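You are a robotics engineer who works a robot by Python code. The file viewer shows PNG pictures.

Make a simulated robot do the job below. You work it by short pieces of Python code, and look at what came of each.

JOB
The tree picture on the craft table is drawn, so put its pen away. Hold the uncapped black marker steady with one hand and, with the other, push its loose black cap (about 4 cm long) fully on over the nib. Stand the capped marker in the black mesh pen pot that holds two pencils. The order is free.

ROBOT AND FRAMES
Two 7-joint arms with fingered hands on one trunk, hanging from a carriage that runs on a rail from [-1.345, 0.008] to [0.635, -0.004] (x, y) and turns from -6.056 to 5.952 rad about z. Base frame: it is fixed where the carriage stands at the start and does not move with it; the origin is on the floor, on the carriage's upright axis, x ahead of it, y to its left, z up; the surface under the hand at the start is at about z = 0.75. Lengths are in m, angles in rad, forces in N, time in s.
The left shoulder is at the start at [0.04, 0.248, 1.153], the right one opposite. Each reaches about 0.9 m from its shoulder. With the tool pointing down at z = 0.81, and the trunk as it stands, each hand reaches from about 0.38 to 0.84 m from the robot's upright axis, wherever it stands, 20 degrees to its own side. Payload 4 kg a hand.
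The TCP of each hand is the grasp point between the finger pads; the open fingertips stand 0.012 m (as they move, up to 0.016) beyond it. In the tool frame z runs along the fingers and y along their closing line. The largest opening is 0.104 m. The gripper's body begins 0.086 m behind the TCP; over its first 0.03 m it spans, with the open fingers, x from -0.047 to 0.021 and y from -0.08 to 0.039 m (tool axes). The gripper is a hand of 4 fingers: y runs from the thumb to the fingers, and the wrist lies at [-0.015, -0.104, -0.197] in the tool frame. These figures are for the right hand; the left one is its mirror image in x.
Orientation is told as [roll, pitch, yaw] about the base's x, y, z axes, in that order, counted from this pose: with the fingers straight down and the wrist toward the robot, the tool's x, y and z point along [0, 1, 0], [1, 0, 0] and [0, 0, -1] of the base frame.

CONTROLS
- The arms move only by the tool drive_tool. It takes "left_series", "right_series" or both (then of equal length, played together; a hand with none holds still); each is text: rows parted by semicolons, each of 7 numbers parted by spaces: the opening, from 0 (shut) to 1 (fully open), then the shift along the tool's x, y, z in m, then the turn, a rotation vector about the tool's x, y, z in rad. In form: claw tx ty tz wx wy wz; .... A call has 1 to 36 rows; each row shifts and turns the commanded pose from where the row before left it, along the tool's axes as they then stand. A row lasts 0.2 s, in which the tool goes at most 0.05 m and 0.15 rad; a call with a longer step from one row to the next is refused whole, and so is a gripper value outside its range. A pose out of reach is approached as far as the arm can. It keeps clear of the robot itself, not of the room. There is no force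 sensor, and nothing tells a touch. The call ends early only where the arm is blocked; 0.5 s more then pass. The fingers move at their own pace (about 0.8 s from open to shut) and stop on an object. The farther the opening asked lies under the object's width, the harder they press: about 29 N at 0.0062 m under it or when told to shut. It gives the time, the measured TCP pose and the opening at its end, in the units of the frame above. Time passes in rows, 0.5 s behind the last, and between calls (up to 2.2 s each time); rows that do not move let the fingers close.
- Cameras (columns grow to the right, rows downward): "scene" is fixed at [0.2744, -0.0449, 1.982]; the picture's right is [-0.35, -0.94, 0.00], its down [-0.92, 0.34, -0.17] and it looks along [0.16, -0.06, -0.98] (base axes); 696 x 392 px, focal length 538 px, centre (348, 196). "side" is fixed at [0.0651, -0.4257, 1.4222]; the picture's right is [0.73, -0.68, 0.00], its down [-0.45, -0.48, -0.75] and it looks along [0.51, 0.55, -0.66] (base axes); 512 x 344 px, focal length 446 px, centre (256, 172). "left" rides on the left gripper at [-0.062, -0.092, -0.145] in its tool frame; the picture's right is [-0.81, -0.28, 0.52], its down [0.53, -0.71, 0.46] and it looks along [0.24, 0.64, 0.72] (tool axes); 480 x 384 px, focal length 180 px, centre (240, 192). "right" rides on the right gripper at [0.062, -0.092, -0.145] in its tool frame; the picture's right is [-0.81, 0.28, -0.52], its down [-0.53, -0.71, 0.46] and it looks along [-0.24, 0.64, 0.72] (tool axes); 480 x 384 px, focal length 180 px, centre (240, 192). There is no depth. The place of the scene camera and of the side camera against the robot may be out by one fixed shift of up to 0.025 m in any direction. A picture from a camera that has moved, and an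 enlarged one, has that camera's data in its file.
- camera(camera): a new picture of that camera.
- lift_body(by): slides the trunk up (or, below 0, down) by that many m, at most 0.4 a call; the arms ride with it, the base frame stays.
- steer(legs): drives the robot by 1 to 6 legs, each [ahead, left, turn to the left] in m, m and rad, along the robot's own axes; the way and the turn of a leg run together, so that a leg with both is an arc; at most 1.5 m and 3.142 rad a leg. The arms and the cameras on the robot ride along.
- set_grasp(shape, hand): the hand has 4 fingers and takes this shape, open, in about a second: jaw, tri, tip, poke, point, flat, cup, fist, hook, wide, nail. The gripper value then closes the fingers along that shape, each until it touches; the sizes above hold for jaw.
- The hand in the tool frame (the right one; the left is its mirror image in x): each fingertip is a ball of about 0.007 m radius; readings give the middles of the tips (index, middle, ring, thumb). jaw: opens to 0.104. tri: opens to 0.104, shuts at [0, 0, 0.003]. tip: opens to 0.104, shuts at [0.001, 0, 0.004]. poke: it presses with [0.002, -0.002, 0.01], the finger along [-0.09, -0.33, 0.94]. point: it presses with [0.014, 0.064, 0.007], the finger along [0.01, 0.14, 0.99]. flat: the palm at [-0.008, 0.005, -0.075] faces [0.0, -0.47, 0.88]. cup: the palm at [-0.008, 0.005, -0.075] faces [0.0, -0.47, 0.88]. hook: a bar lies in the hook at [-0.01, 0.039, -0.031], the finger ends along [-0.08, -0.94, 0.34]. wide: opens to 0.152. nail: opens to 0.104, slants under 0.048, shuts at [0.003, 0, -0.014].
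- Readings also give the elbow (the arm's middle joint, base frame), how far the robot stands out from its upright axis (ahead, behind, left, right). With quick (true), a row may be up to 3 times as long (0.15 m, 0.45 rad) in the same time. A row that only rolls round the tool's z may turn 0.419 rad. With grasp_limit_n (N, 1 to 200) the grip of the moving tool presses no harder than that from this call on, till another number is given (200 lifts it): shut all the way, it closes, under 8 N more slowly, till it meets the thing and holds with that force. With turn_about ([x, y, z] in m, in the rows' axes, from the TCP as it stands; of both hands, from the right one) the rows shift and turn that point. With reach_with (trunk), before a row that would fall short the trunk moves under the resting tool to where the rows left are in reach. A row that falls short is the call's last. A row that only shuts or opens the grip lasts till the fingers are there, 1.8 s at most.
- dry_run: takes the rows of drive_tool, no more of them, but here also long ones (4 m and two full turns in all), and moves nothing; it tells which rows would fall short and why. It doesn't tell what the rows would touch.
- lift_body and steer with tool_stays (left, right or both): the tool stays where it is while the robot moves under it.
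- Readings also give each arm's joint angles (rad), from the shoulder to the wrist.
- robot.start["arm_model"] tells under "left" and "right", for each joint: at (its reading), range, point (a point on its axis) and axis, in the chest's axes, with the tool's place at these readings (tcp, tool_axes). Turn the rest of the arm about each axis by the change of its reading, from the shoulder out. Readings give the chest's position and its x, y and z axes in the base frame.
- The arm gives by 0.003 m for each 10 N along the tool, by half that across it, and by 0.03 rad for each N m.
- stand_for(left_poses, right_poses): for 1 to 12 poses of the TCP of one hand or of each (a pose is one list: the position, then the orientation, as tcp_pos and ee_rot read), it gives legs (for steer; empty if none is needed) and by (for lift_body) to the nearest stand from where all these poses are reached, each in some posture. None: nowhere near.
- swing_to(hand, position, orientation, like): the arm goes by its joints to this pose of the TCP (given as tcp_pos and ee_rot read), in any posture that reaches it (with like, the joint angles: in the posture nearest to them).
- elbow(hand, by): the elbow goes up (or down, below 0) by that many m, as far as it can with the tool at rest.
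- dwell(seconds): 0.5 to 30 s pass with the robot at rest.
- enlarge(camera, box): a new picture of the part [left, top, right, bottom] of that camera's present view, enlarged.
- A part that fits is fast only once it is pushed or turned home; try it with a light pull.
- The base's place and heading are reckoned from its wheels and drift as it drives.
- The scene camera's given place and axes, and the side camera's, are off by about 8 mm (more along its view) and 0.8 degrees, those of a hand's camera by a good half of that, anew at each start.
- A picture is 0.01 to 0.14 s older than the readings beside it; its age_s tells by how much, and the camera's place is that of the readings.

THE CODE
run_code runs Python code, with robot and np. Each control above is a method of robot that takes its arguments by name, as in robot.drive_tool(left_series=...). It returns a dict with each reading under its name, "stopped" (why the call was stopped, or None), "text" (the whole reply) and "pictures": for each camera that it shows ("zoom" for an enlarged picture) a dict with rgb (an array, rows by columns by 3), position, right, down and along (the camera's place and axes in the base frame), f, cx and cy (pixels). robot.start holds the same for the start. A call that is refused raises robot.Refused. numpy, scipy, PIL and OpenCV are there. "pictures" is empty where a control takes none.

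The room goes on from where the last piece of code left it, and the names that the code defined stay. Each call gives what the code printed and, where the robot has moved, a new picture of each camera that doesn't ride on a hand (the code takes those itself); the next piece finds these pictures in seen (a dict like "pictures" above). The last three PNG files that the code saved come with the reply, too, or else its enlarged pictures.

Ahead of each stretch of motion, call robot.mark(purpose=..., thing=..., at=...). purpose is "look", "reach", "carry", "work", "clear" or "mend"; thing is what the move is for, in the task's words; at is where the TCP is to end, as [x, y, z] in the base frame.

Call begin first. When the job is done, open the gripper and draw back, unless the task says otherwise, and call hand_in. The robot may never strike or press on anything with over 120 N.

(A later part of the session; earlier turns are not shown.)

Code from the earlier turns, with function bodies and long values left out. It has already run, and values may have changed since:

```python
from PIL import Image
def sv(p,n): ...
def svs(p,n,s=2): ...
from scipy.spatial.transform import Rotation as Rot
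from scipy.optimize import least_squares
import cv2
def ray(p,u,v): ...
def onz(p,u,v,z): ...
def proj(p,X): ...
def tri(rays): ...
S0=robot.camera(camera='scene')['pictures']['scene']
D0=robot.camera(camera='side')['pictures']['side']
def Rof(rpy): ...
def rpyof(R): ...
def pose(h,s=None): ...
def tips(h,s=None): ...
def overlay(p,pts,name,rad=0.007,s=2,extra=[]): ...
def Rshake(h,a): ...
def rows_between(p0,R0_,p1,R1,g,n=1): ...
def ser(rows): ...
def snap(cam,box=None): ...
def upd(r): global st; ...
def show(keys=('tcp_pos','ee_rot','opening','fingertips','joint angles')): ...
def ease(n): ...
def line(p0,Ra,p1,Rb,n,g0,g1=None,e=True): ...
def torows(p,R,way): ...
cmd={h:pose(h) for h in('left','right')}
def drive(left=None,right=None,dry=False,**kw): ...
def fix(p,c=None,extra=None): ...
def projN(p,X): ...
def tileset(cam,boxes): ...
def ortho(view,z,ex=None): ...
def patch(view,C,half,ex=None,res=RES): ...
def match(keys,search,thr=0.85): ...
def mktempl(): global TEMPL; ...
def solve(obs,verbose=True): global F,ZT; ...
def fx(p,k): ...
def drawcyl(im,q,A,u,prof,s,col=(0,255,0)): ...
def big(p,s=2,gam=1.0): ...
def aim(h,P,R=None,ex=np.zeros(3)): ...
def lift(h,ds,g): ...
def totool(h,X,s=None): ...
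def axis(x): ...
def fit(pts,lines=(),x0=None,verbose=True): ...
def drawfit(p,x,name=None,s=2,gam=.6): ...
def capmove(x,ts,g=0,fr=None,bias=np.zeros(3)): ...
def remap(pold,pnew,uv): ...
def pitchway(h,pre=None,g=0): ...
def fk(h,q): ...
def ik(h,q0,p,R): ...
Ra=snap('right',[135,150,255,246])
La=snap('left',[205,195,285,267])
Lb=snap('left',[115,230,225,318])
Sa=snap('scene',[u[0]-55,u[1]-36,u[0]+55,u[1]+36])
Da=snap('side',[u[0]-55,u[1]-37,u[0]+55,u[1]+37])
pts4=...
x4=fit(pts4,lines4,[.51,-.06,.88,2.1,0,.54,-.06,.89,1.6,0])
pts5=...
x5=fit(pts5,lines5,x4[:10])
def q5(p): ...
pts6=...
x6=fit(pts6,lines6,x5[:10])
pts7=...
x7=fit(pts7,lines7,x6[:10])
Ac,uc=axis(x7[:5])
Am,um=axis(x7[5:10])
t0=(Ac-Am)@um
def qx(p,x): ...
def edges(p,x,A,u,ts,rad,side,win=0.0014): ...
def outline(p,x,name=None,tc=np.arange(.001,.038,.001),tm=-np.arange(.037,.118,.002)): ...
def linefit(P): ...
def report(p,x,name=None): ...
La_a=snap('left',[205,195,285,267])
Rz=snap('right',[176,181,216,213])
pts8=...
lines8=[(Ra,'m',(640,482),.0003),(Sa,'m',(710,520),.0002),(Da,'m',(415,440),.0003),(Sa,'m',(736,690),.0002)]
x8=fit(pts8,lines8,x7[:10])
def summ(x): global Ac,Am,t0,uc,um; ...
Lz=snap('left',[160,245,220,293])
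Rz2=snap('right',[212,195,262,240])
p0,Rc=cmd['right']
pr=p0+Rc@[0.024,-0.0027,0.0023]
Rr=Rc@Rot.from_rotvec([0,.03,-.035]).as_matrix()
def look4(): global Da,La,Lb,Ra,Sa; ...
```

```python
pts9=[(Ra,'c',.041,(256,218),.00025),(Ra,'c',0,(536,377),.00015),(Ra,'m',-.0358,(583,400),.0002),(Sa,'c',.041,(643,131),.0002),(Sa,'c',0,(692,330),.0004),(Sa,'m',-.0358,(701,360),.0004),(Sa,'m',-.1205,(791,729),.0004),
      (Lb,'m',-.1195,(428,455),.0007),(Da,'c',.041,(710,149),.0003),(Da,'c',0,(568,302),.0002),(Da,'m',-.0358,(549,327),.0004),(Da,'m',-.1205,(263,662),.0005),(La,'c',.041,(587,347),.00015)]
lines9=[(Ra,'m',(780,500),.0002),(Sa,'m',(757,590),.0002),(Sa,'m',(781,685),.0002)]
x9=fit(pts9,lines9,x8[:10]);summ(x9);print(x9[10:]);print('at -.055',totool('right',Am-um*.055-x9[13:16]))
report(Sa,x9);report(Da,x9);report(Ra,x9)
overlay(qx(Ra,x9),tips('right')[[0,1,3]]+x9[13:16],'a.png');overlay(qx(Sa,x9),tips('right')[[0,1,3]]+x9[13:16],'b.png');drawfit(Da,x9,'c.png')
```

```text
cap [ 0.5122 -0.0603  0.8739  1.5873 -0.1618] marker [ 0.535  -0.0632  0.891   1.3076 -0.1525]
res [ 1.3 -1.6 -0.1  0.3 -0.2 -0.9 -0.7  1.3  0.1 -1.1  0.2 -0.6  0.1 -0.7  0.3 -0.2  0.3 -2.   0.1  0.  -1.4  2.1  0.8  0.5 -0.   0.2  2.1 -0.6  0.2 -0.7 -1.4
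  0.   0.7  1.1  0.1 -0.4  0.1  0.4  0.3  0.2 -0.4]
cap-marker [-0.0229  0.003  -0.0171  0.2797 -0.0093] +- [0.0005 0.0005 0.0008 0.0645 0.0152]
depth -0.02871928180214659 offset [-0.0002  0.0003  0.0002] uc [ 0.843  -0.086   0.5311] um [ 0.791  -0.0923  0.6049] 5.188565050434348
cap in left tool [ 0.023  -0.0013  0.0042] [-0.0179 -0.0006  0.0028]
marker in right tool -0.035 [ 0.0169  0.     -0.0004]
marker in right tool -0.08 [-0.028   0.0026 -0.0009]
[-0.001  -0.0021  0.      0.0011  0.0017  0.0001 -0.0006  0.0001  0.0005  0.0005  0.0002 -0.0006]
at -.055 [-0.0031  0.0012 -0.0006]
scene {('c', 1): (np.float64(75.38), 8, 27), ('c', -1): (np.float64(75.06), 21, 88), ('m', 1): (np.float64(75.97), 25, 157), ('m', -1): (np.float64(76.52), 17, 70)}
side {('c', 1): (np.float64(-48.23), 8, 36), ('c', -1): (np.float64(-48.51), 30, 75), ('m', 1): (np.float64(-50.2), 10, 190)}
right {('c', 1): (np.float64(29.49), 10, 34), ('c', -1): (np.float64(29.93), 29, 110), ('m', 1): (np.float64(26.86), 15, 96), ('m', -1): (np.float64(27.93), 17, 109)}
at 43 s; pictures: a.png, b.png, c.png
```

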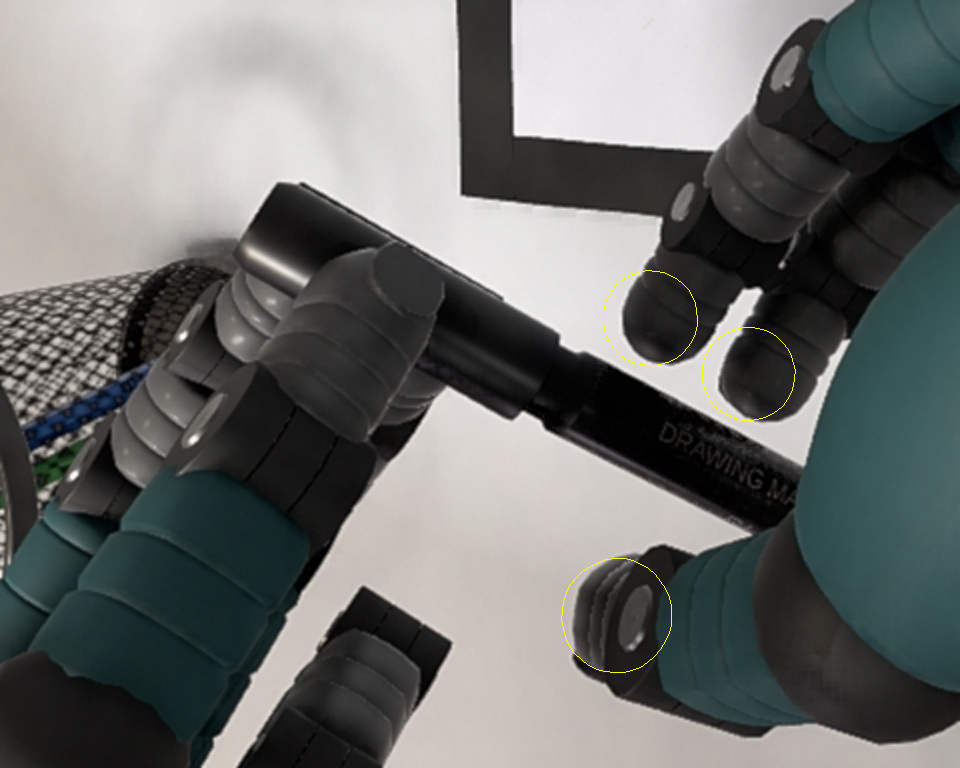

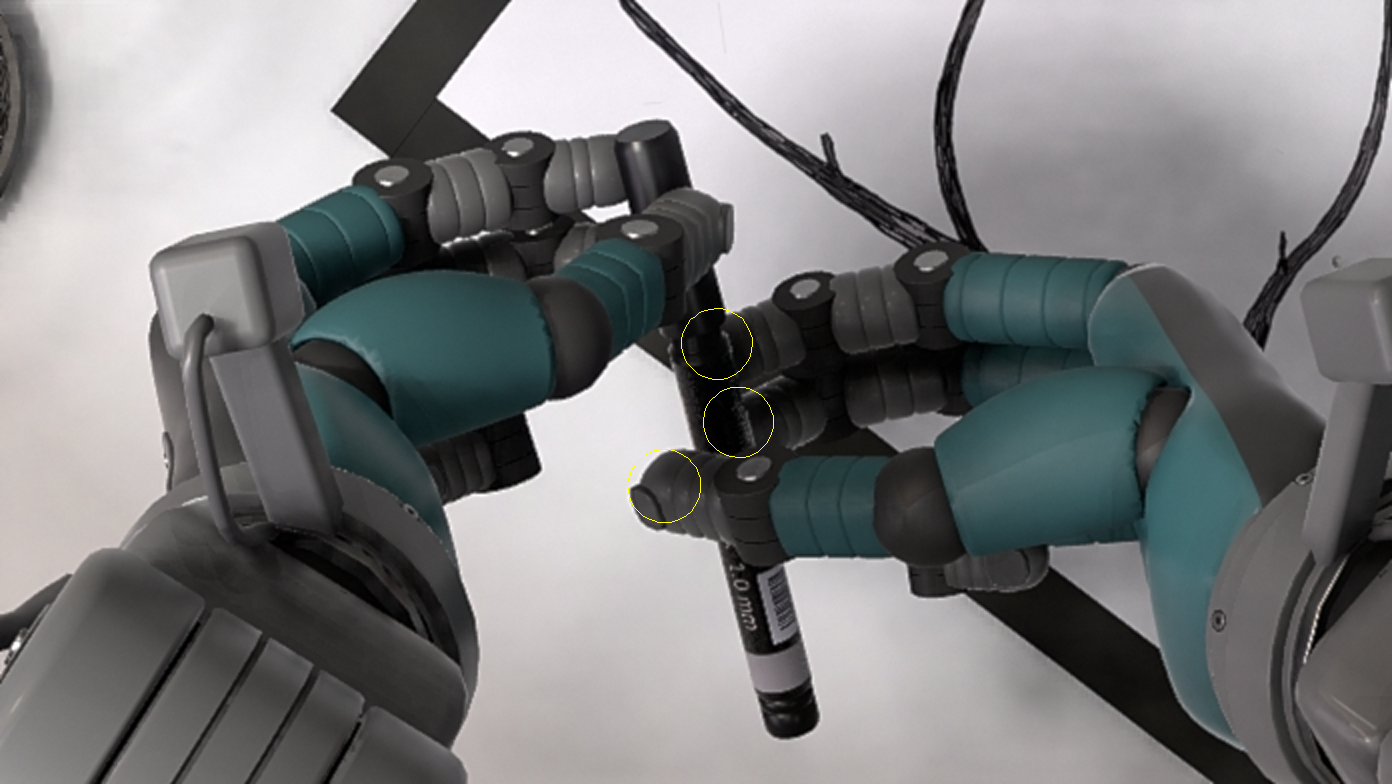

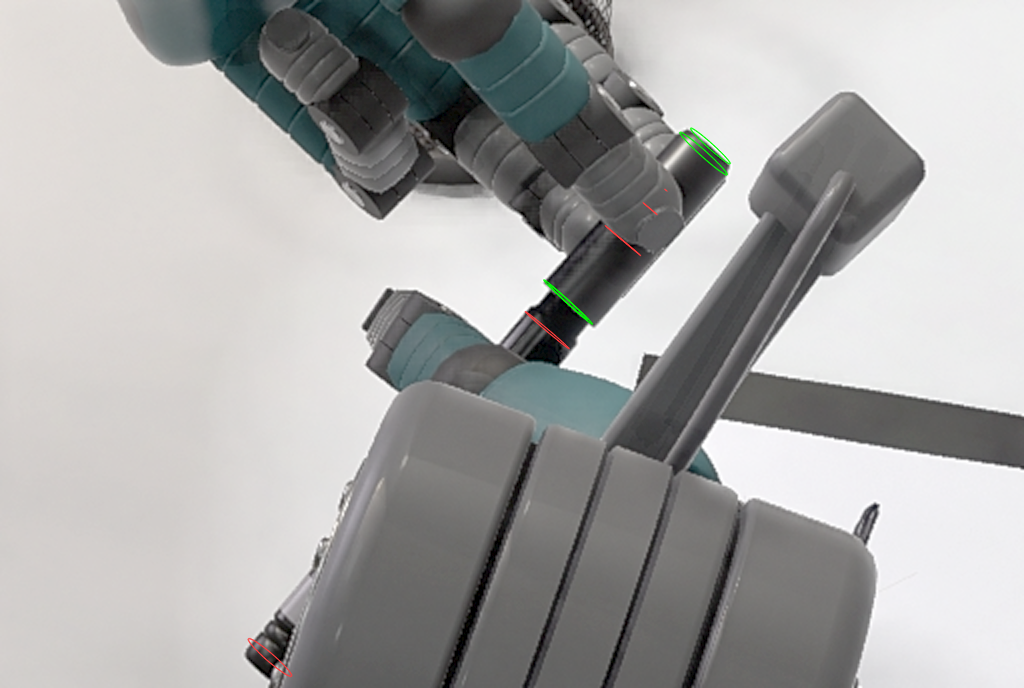

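```python
p0,Rc=cmd['right'];pr=p0+Rc@[-0.001,0.0005,-0.0008]
robot.mark(purpose='mend',thing='black marker: grip the barrel deeper, near the collar',at=[float(v) for v in pr])
r=drive(right=[(pr,Rc,.2),(pr,Rc,0)],grasp_limit_n=22)
show(('tcp_pos','fingertips','opening'));look4()
```

```text
right pos [ 0.4908 -0.0601  0.858 ] err [ 0.0021  0.0011 -0.    ] roterr [-0.0006 -0.0038 -0.0009] open 0.0091
t 44.1 stopped None
t 44.1 stopped None
  left tcp_pos [0.5324, -0.057, 0.8874]
  left fingertips [[-0.0086, 0.0107, 0.0033], [0.0087, 0.009, 0.0028], [0.0252, -0.004, -0.0667], [-0.0001, -0.0119, 0.0023]]
  left opening 0.0098
  right tcp_pos [0.4908, -0.0601, 0.858]
  right fingertips [[0.0076, 0.0103, 0.004], [-0.0085, 0.0088, 0.0034], [-0.0251, -0.0075, -0.0585], [0.0004, -0.0123, 0.0023]]
  right opening 0.0091
at 44 s; pictures: scene, side, a.png, b.png, c.png
```

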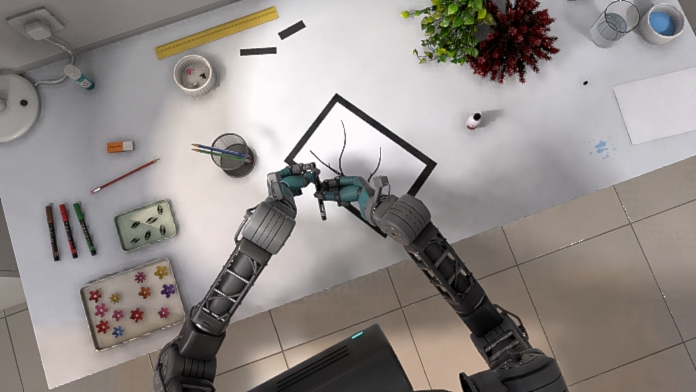

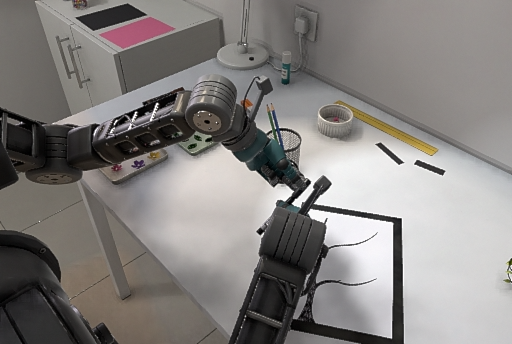

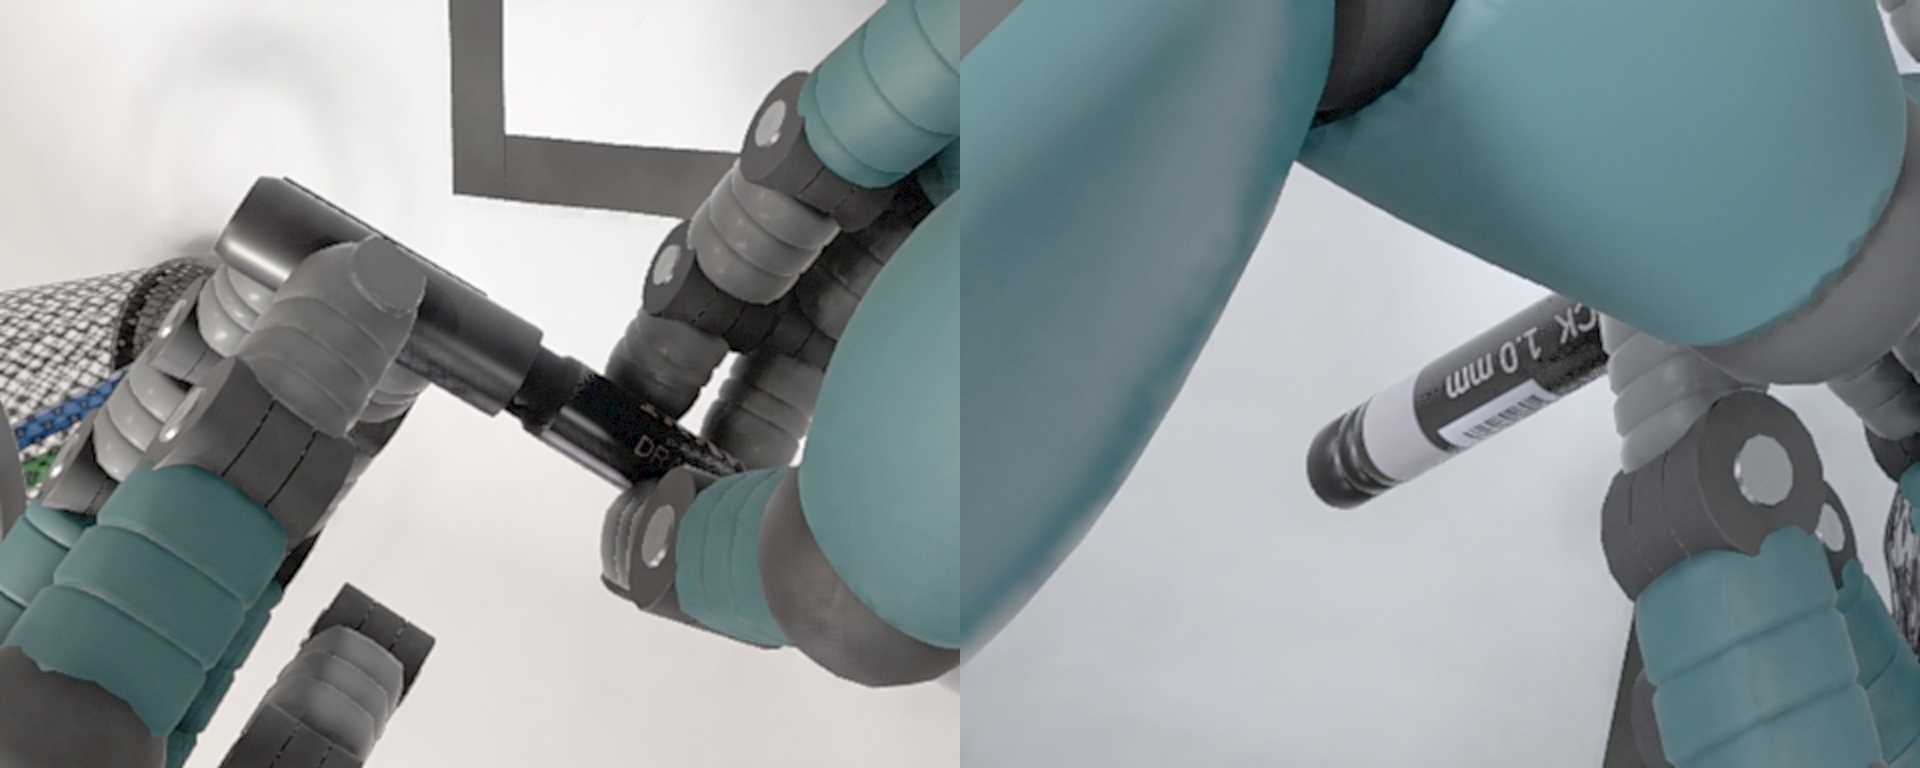

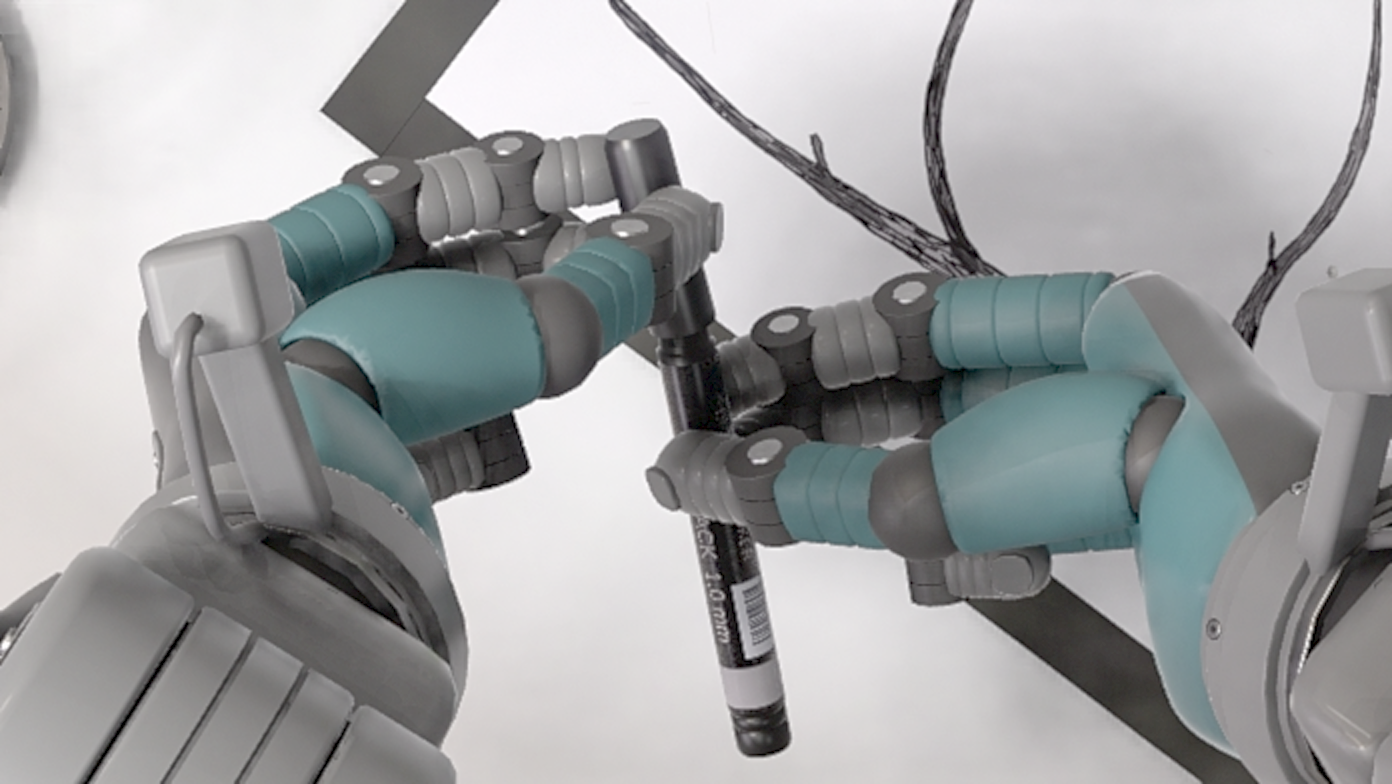

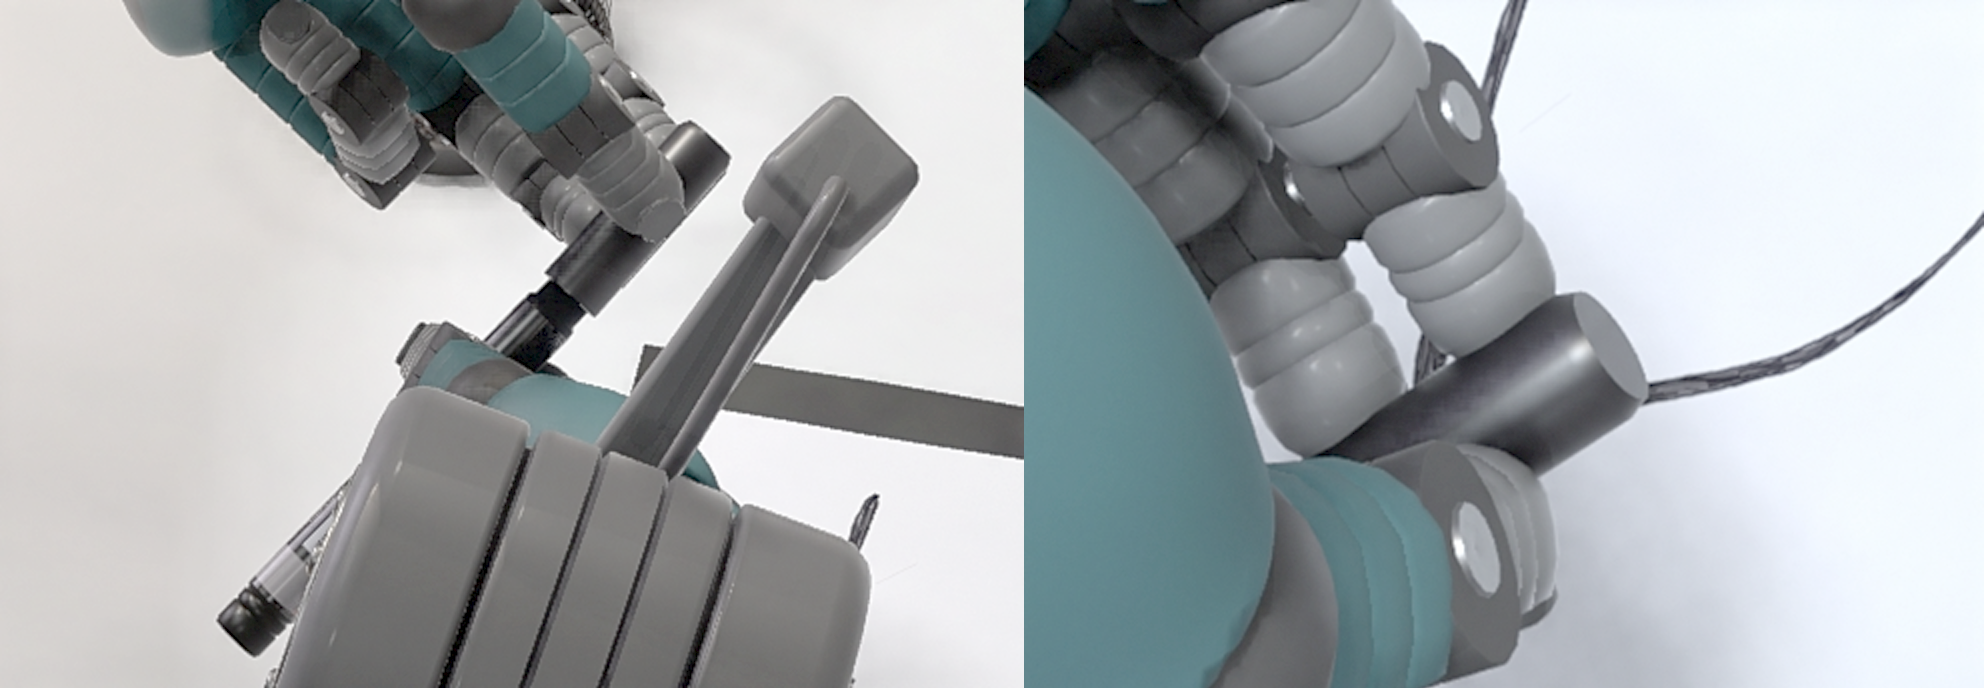

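```python
pts10=[(Ra,'c',.041,(238,212),.00025),(Ra,'c',0,(518.5,374),.00015),(Ra,'m',-.0358,(563,402),.0002),(Sa,'c',.041,(634,129),.0002),(Sa,'c',0,(682,328),.0004),(Sa,'m',-.0358,(688,361),.0004),(Sa,'m',-.1205,(764,745),.0004),
      (Lb,'m',-.1195,(378,475),.0007),(Da,'c',.041,(712,139),.0003),(Da,'c',0,(568,294),.0002),(Da,'m',-.0358,(546,317),.0004),(Da,'m',-.1205,(235,639),.0004),(La,'c',.041,(587,347),.00015)]
lines10=[(Sa,'m',(730,565),.0002),(Sa,'m',(754,690),.0002),(Lb,'m',(560,360),.0003)]
x10=fit(pts10,lines10,x9[:10]);summ(x10);print('at -.053',totool('right',Am-um*.053-x10[13:16]))
report(Sa,x10);report(Da,x10);report(Ra,x10)
robot.mark(purpose='mend',thing='black cap: draw it off for a fresh push',at=[0.564,-0.062,0.908])
wl=capmove(x10,[t0+d for d in(.003,.010,.020,.030,.037)],fr=[.5,1])
r=drive(left=wl,grasp_limit_n=22)
show(('tcp_pos','fingertips','opening'))
def look5():
    global Ra,La,Lb,Sa,Da
    Ra=snap('right',[130,145,270,257]);La=snap('left',[205,195,285,267]);Lb=snap('left',[115,230,225,318])
    m=(cmd['left'][0]+cmd['right'][0])/2-0.018*um
    u=proj(fix(S0),m);Sa=snap('scene',[u[0]-70,u[1]-42,u[0]+70,u[1]+42])
    u=proj(fix(D0),m);Da=snap('side',[u[0]-62,u[1]-42,u[0]+62,u[1]+42])
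    Image.fromarray(np.hstack([big(Ra,2,.55),big(Lb,2,.55)])).save('a.png');Image.fromarray(big(Sa,2,.55)).save('b.png');Image.fromarray(np.hstack([big(Da,2,.55),big(La,2,.55)[:688]])).save('c.png')
look5()
```

```text
cap [ 0.5116 -0.0606  0.8743  1.5699 -0.1743] marker [ 0.5354 -0.0641  0.8894  1.5055 -0.2429]
res [ 0.6 -0.6 -0.5  0.4 -0.   0.   0.5  0.9  0.4 -1.2 -0.2 -0.8  0.6 -0.1 -0.  -1.4 -0.1 -0.6  0.5  0.1 -1.9  2.1  1.  -1.5 -0.4 -0.2  1.  -0.1 -1.7 -1.1 -2.1
 -0.3  1.2  1.2  0.9  0.1  0.7 -0.3 -0.2  0.2 -0.3]
cap-marker [-0.0239  0.0035 -0.0151  0.0644  0.0686] +- [0.0005 0.0005 0.0008 0.0653 0.0147]
depth -0.028457756648881952 offset [-0.0004 -0.0003  0.0005] uc [ 0.8397 -0.0932  0.5349] um [ 0.8256 -0.1332  0.5484] 2.548177466980089
cap in left tool [ 0.0228 -0.0014  0.0031] [-0.0182 -0.001   0.0019]
marker in right tool -0.035 [ 0.0176 -0.0013  0.0006]
marker in right tool -0.08 [-0.0274 -0.0022  0.0005]
at -.053 [-0.0004 -0.0017  0.0005]
scene {('c', -1): (np.float64(75.12), 21, 88), ('m', 1): (np.float64(78.79), 29, 168), ('m', -1): (np.float64(79.31), 19, 87)}
side {('c', 1): (np.float64(-47.58), 8, 36), ('c', -1): (np.float64(-47.95), 31, 93), ('m', 1): (np.float64(-45.89), 17, 196), ('m', -1): (np.float64(-45.72), 5, 207)}
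right {('c', 1): (np.float64(29.95), 10, 34), ('c', -1): (np.float64(30.3), 29, 110), ('m', 1): (np.float64(31.32), 8, 239)}
left pos [ 0.5609 -0.0632  0.9073] err [-0.0005  0.0013 -0.0025] roterr [0.0023 0.0039 0.0022] open 0.0066
t 45.6 stopped None
t 45.6 stopped None
  left tcp_pos [0.5609, -0.0632, 0.9073]
  left fingertips [[-0.0085, 0.0087, 0.0031], [0.0065, 0.0079, 0.0035], [0.0252, -0.004, -0.0667], [-0.0012, -0.0115, 0.0015]]
  left opening 0.0066
  right tcp_pos [0.4908, -0.0601, 0.8579]
  right fingertips [[0.0097, 0.0104, 0.0046], [-0.0085, 0.0088, 0.0034], [-0.0249, -0.0039, -0.066], [0.0003, -0.0119, 0.003]]
  right opening 0.0068
at 46 s; pictures: scene, side, a.png, b.png, c.png
```

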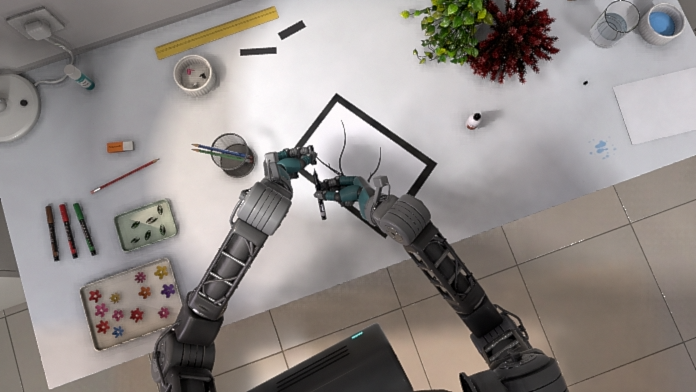

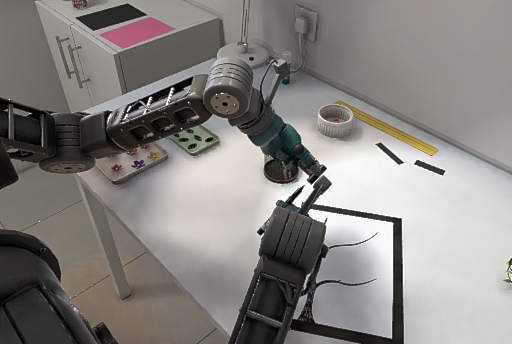

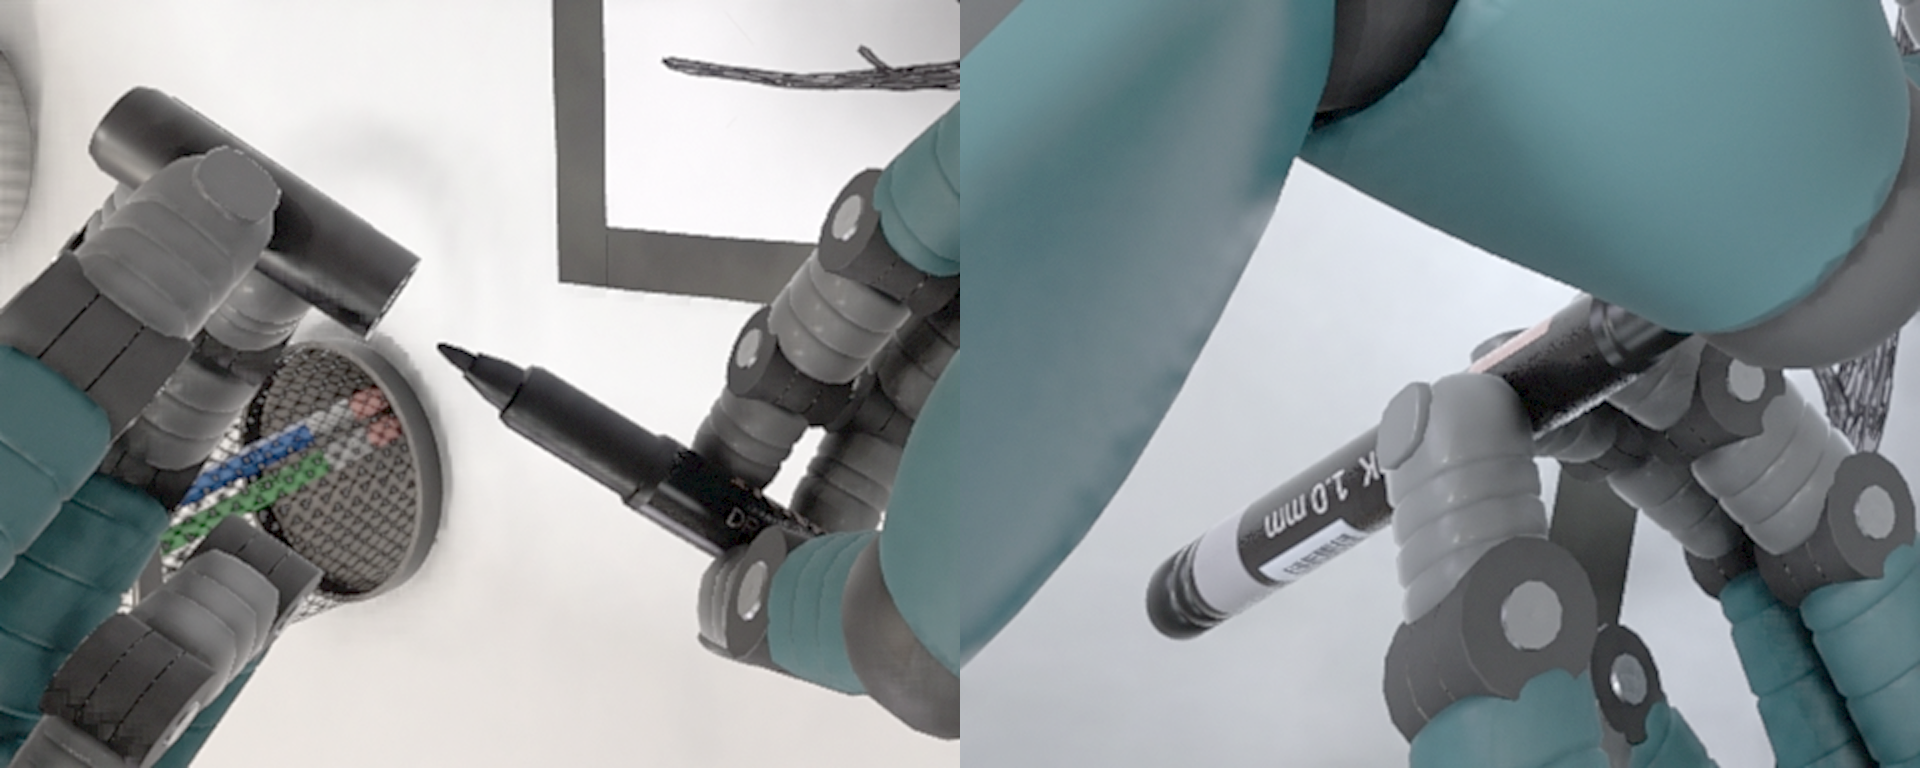

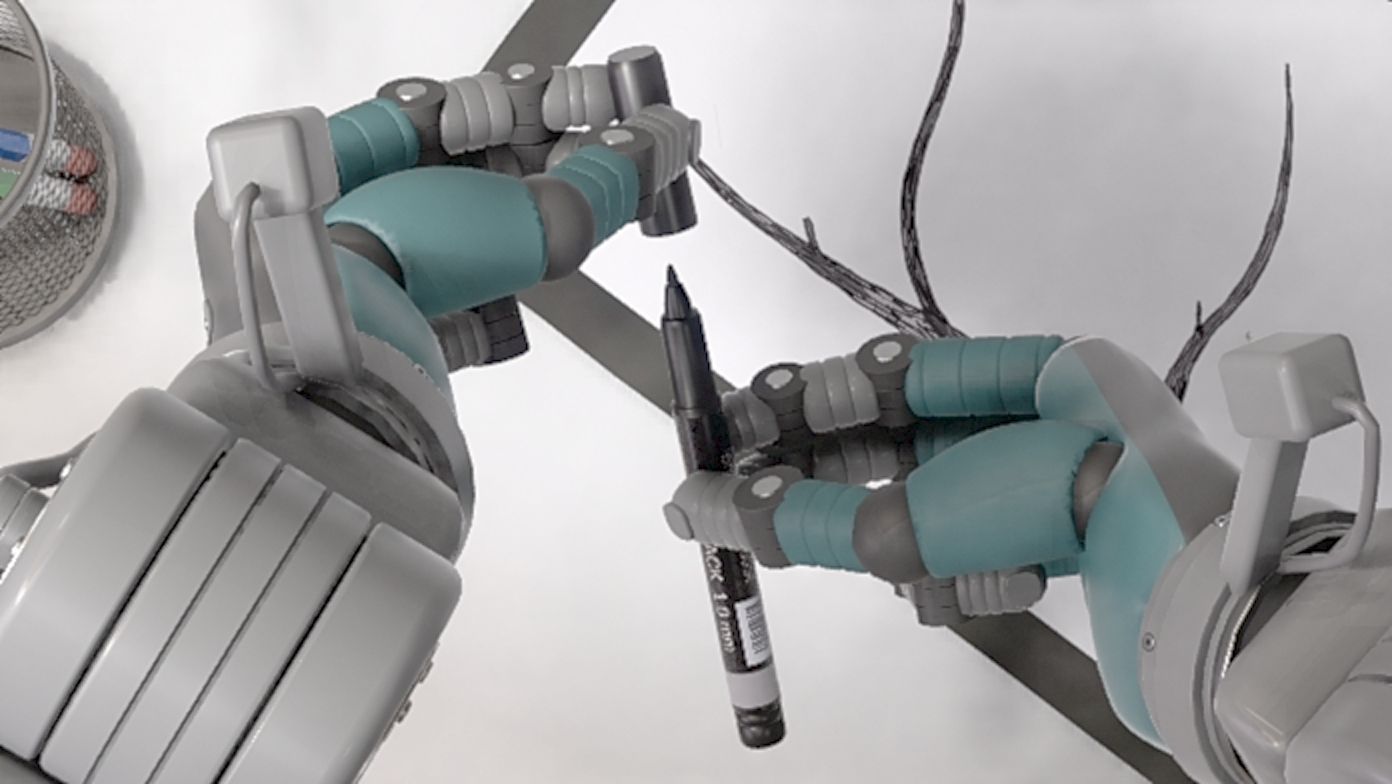

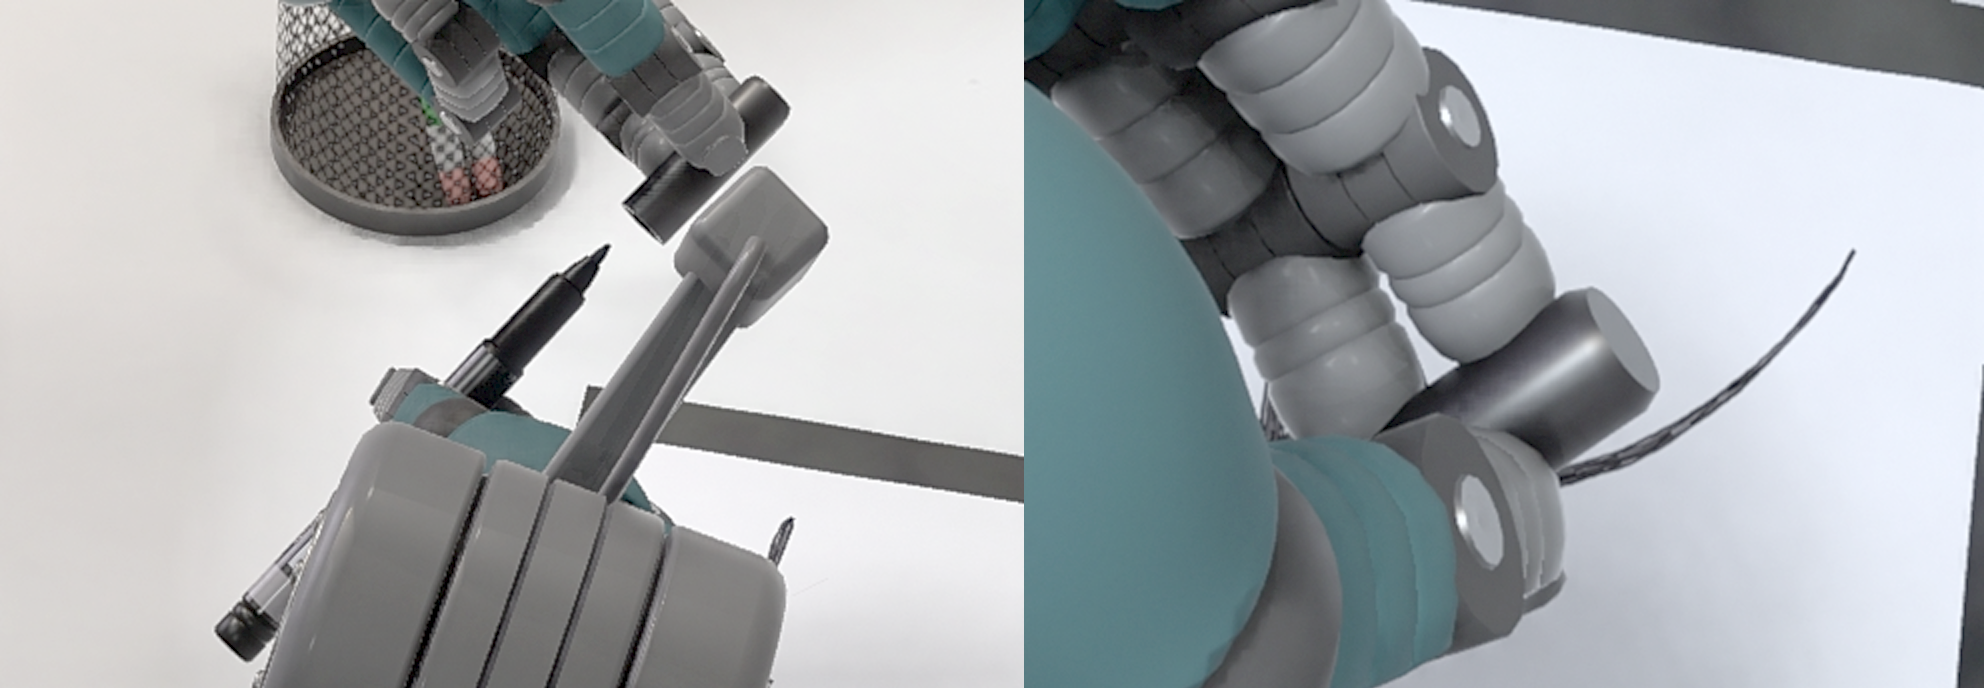

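```python
def fitsil(pts,lines,x,pics,tc=np.arange(.001,.038,.001),tm=-np.r_[np.arange(.015,.032,.0015),np.arange(.037,.108,.002)],name=None):
    cams=['left','right','side','scene'];radm=lambda t:np.where(t>-.033,.0044,.0055)
    for it in range(2):
        Ac,uc=axis(x[:5]);Am,um=axis(x[5:10]);E=[]
        for p in pics:
            for o,A,u,ts in(('c',Ac,uc,tc),('m',Am,um,tm)):
                for side in(1,-1):
                    for t in ts:
                        rad=.0062 if o=='c' else float(radm(t))
                        try: e=edges(p,x,A,u,[t],rad,side,win=.0009)[0]
                        except Exception: continue
                        if e[2]>60 and np.isfinite(e[1]) and abs(abs(e[1])-rad)<.0005:
                            q=qx(p,x);n=np.cross(u,A+u*t-q['position']);n/=np.linalg.norm(n)
                            E.append((p,o,side,rad,proj(q,A+u*t+n*e[1])))
        def res(y):
            r=[];Q={}
            def q_(p):
                if id(p) not in Q: Q[id(p)]=qx(p,y)
                return Q[id(p)]
            for p,o,t,uv,s in pts:
                A,u=axis(y[:5] if o=='c' else y[5:10]);q=q_(p);X=A+u*t
                r+=list((proj(q,X)-np.array(uv)/2)*((X-q['position'])@q['along'])/q['f']/(s*1.3))
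            for p,o,side,rad,uv in E:
                A,u=axis(y[:5] if o=='c' else y[5:10]);O_,d=ray(q_(p),*uv);n=np.cross(u,d);n/=np.linalg.norm(n)
                r.append(((O_-A)@n-side*(rad+y[22+(o=='m')+(rad<.005)]))/.00012)
            return np.r_[r,y[10:22]/.0015,y[22:]/.0002]
        s=least_squares(res,np.r_[x[:22],0,0,0],x_scale=1e-3,loss='cauchy');x=s.x
    cov=np.linalg.pinv(s.jac.T@s.jac);J=np.zeros((5,25));J[:,:5]=np.eye(5);J[:,5:10]=-np.eye(5)
    print(len(E),'edge points; rms',np.sqrt(np.median(s.fun**2)).round(2),'radii',x[22:],'+-',np.sqrt(np.diag(J@cov@J.T)))
    if name:
        ims=[]
        for p in pics:
            im=drawfit(p,x,gam=.55)
            for e in E:
                if e[0] is p: cv2.circle(im,(int(e[4][0]*2),int(e[4][1]*2)),1,(255,255,0),-1)
            ims.append(im)
        for im,n in zip(ims,name): Image.fromarray(im).save(n)
    return x
import warnings;warnings.filterwarnings('ignore')
pts11=[(Ra,'c',.041,(114,117),.0003),(Ra,'c',0,(392.5,298),.00015),(Ra,'m',0,(438,346),.00015),(Ra,'m',-.0358,(660,478),.0003),(Sa,'c',.041,(633,53),.0002),(Sa,'c',0,(669,228),.0004),(Sa,'m',0,(671,264),.0002),(Sa,'m',-.1205,(762,738),.0004),
      (Lb,'m',-.1195,(218,603),.0007),(Da,'c',.041,(774,92),.0003),(Da,'c',0,(643,224),.0002),(Da,'m',0,(610,244),.0002),(Da,'m',-.1205,(232,644),.0004),(La,'c',.041,(600,340),.00015)]
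x11=fit(pts11,[],np.r_[x10[:3]+um*.037,x10[3:10]]);summ(x11)
x11=fitsil(pts11,[],x11,[Ra,Sa,Da,Lb],name=['a.png','b.png','c.png']);summ(x11)
```

```text
cap [ 0.5421 -0.0673  0.8943  1.6607 -0.2467] marker [ 0.5345 -0.0647  0.8913  1.4268 -0.2378]
res [-0.2  0.4  0.4  0.4 -0.1 -0.7 -0.9  0.2 -0.4 -0.6  0.3 -0.5 -0.2  1.3  0.9 -0.7  0.4 -0.2  0.5  0.  -0.1  0.  -0.2  0.5 -0.2 -1.1 -0.   0.2 -1.  -1.7 -0.3
  1.4  1.4  0.5  0.   0.3 -0.1 -0.5  0.  -0.1]
cap-marker [ 0.0076 -0.0026  0.0031  0.2339 -0.0089] +- [0.0004 0.0004 0.0005 0.0684 0.0136]
depth 0.008226782412128692 offset [ 0.0009 -0.0015 -0.0016] uc [ 0.8498 -0.1263  0.5117] um [ 0.8114 -0.1352  0.5687] 3.9713598700760504
cap in left tool [ 0.0209 -0.0018  0.0047] [-0.0201  0.0001  0.0042]
marker in right tool -0.035 [ 0.0182 -0.0029 -0.001 ]
marker in right tool -0.08 [-0.0268 -0.0027 -0.0005]
259 edge points; rms 0.31 radii [0.0003 0.0002 0.0004] +- [0.0002 0.0001 0.0002 0.0198 0.0034]
depth 0.008194674712355887 offset [ 0.0006 -0.0017 -0.0013] uc [ 0.8607 -0.1156  0.4958] um [ 0.8097 -0.1329  0.5717] 5.334307510855423
cap in left tool [ 0.0203 -0.0025  0.0037] [-0.0206  0.0003  0.0032]
marker in right tool -0.035 [ 0.0183 -0.0035 -0.0022]
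marker in right tool -0.08 [-0.0267 -0.0032 -0.0018]
at 46 s; pictures: a.png, b.png, c.png
```

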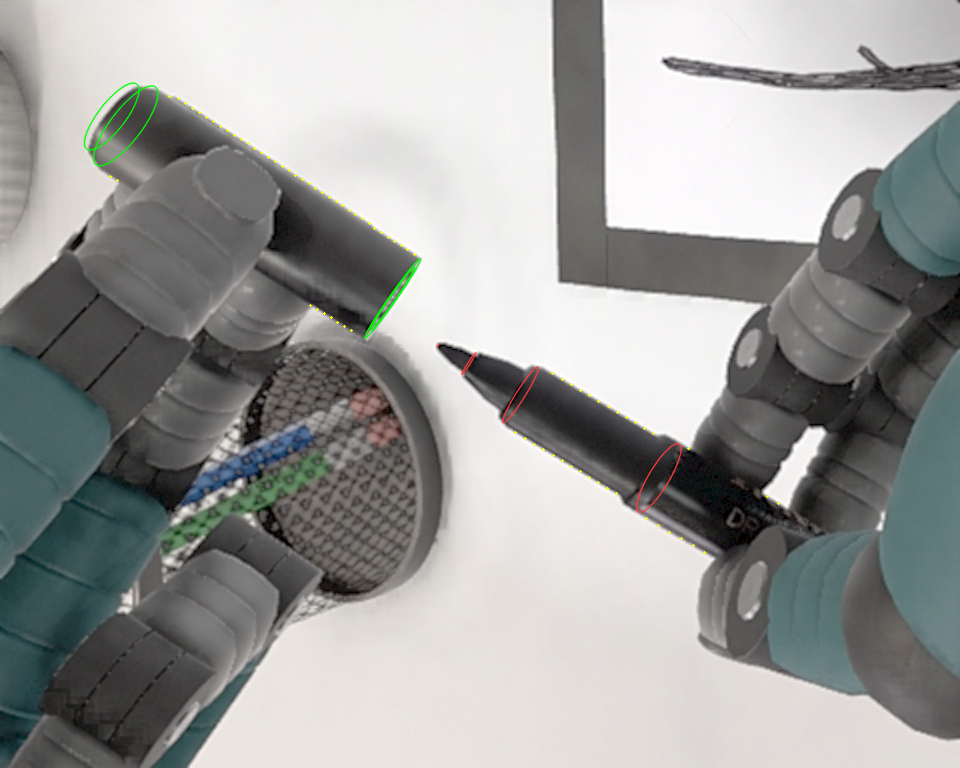

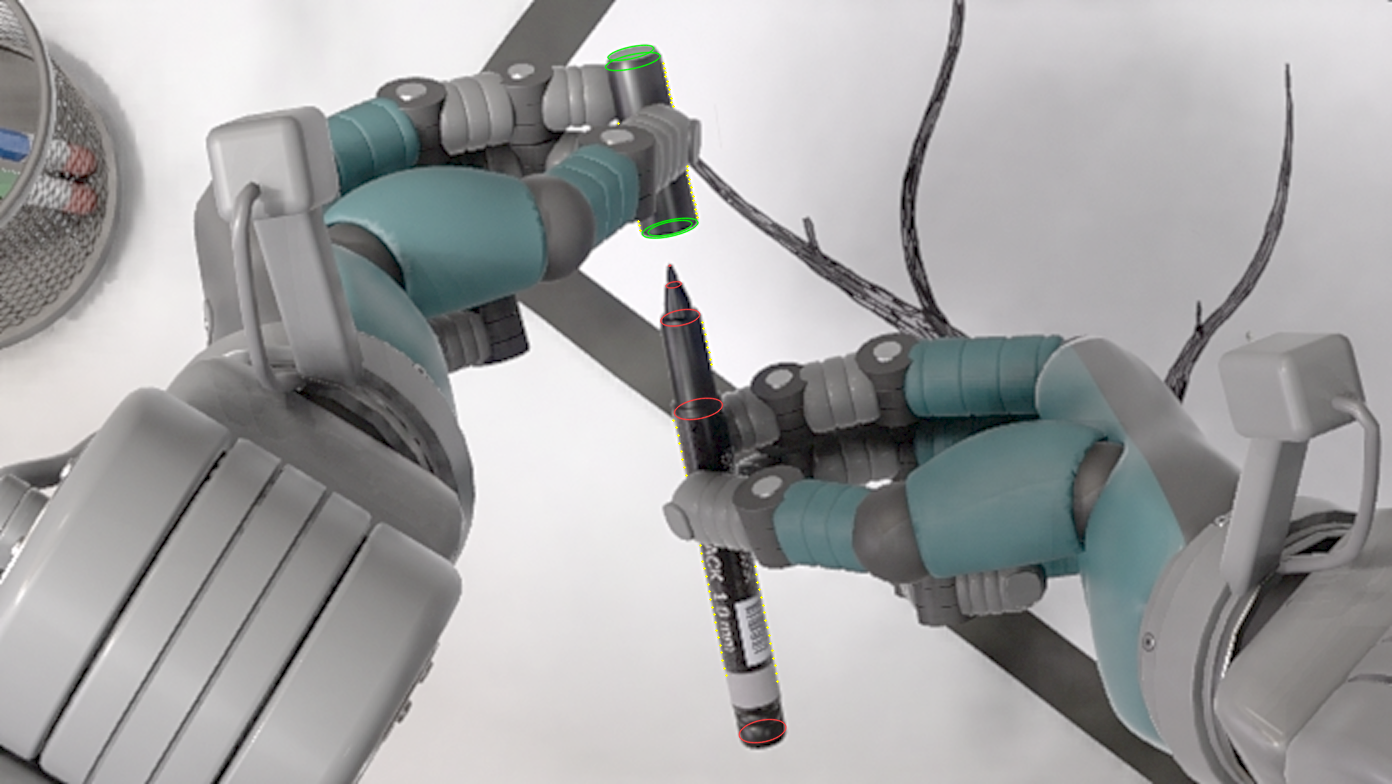

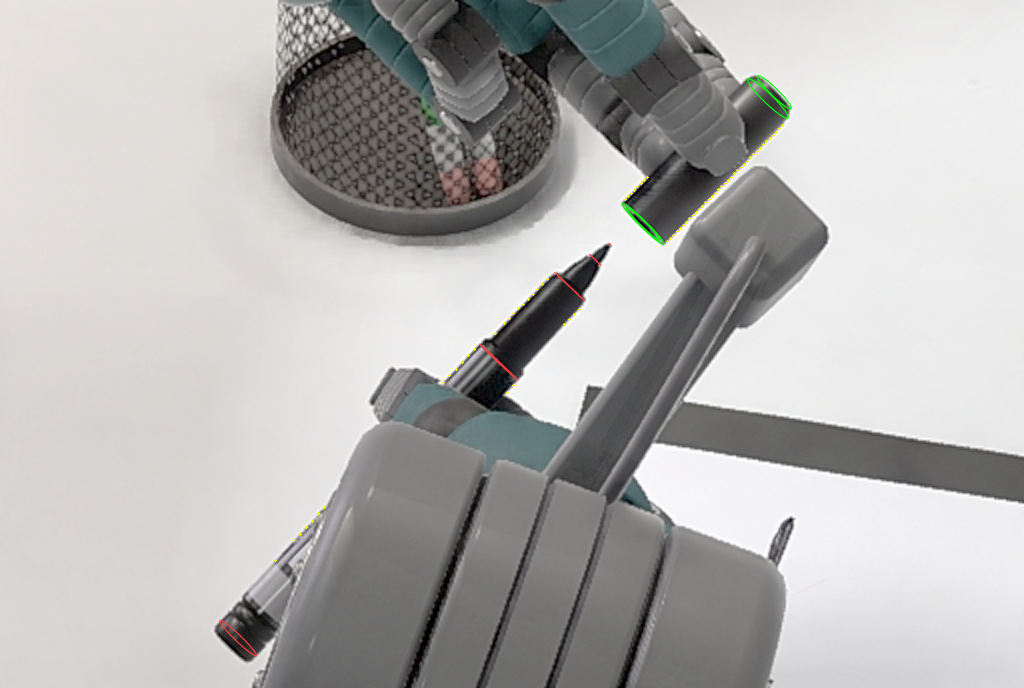

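```python
xa=fit(pts11,[],x11[:10],verbose=False);xm=(xa[:22]+x11[:22])/2
robot.mark(purpose='work',thing='black cap onto the black marker',at=[0.547,-0.06,0.902])
r=drive(left=capmove(xm,[.006,.002,-.003,-.008],fr=[.5,1]))
show(('tcp_pos','fingertips','opening'));look5()
```

```text
left pos [ 0.546  -0.0592  0.9009] err [-0.0006  0.0018 -0.0024] roterr [ 0.0043 -0.002   0.0012] open 0.0066
t 46.7 stopped None
t 46.7 stopped None
  left tcp_pos [0.546, -0.0592, 0.9009]
  left fingertips [[-0.0085, 0.0087, 0.0031], [0.008, 0.0076, 0.0027], [0.0252, -0.004, -0.0667], [-0.0014, -0.0101, 0.002]]
  left opening 0.0066
  right tcp_pos [0.4908, -0.06, 0.858]
  right fingertips [[0.0097, 0.0104, 0.0046], [-0.0085, 0.0088, 0.0034], [-0.0249, -0.0039, -0.066], [0.0003, -0.0119, 0.003]]
  right opening 0.0068
at 47 s; pictures: scene, side, a.png, b.png, c.png
```

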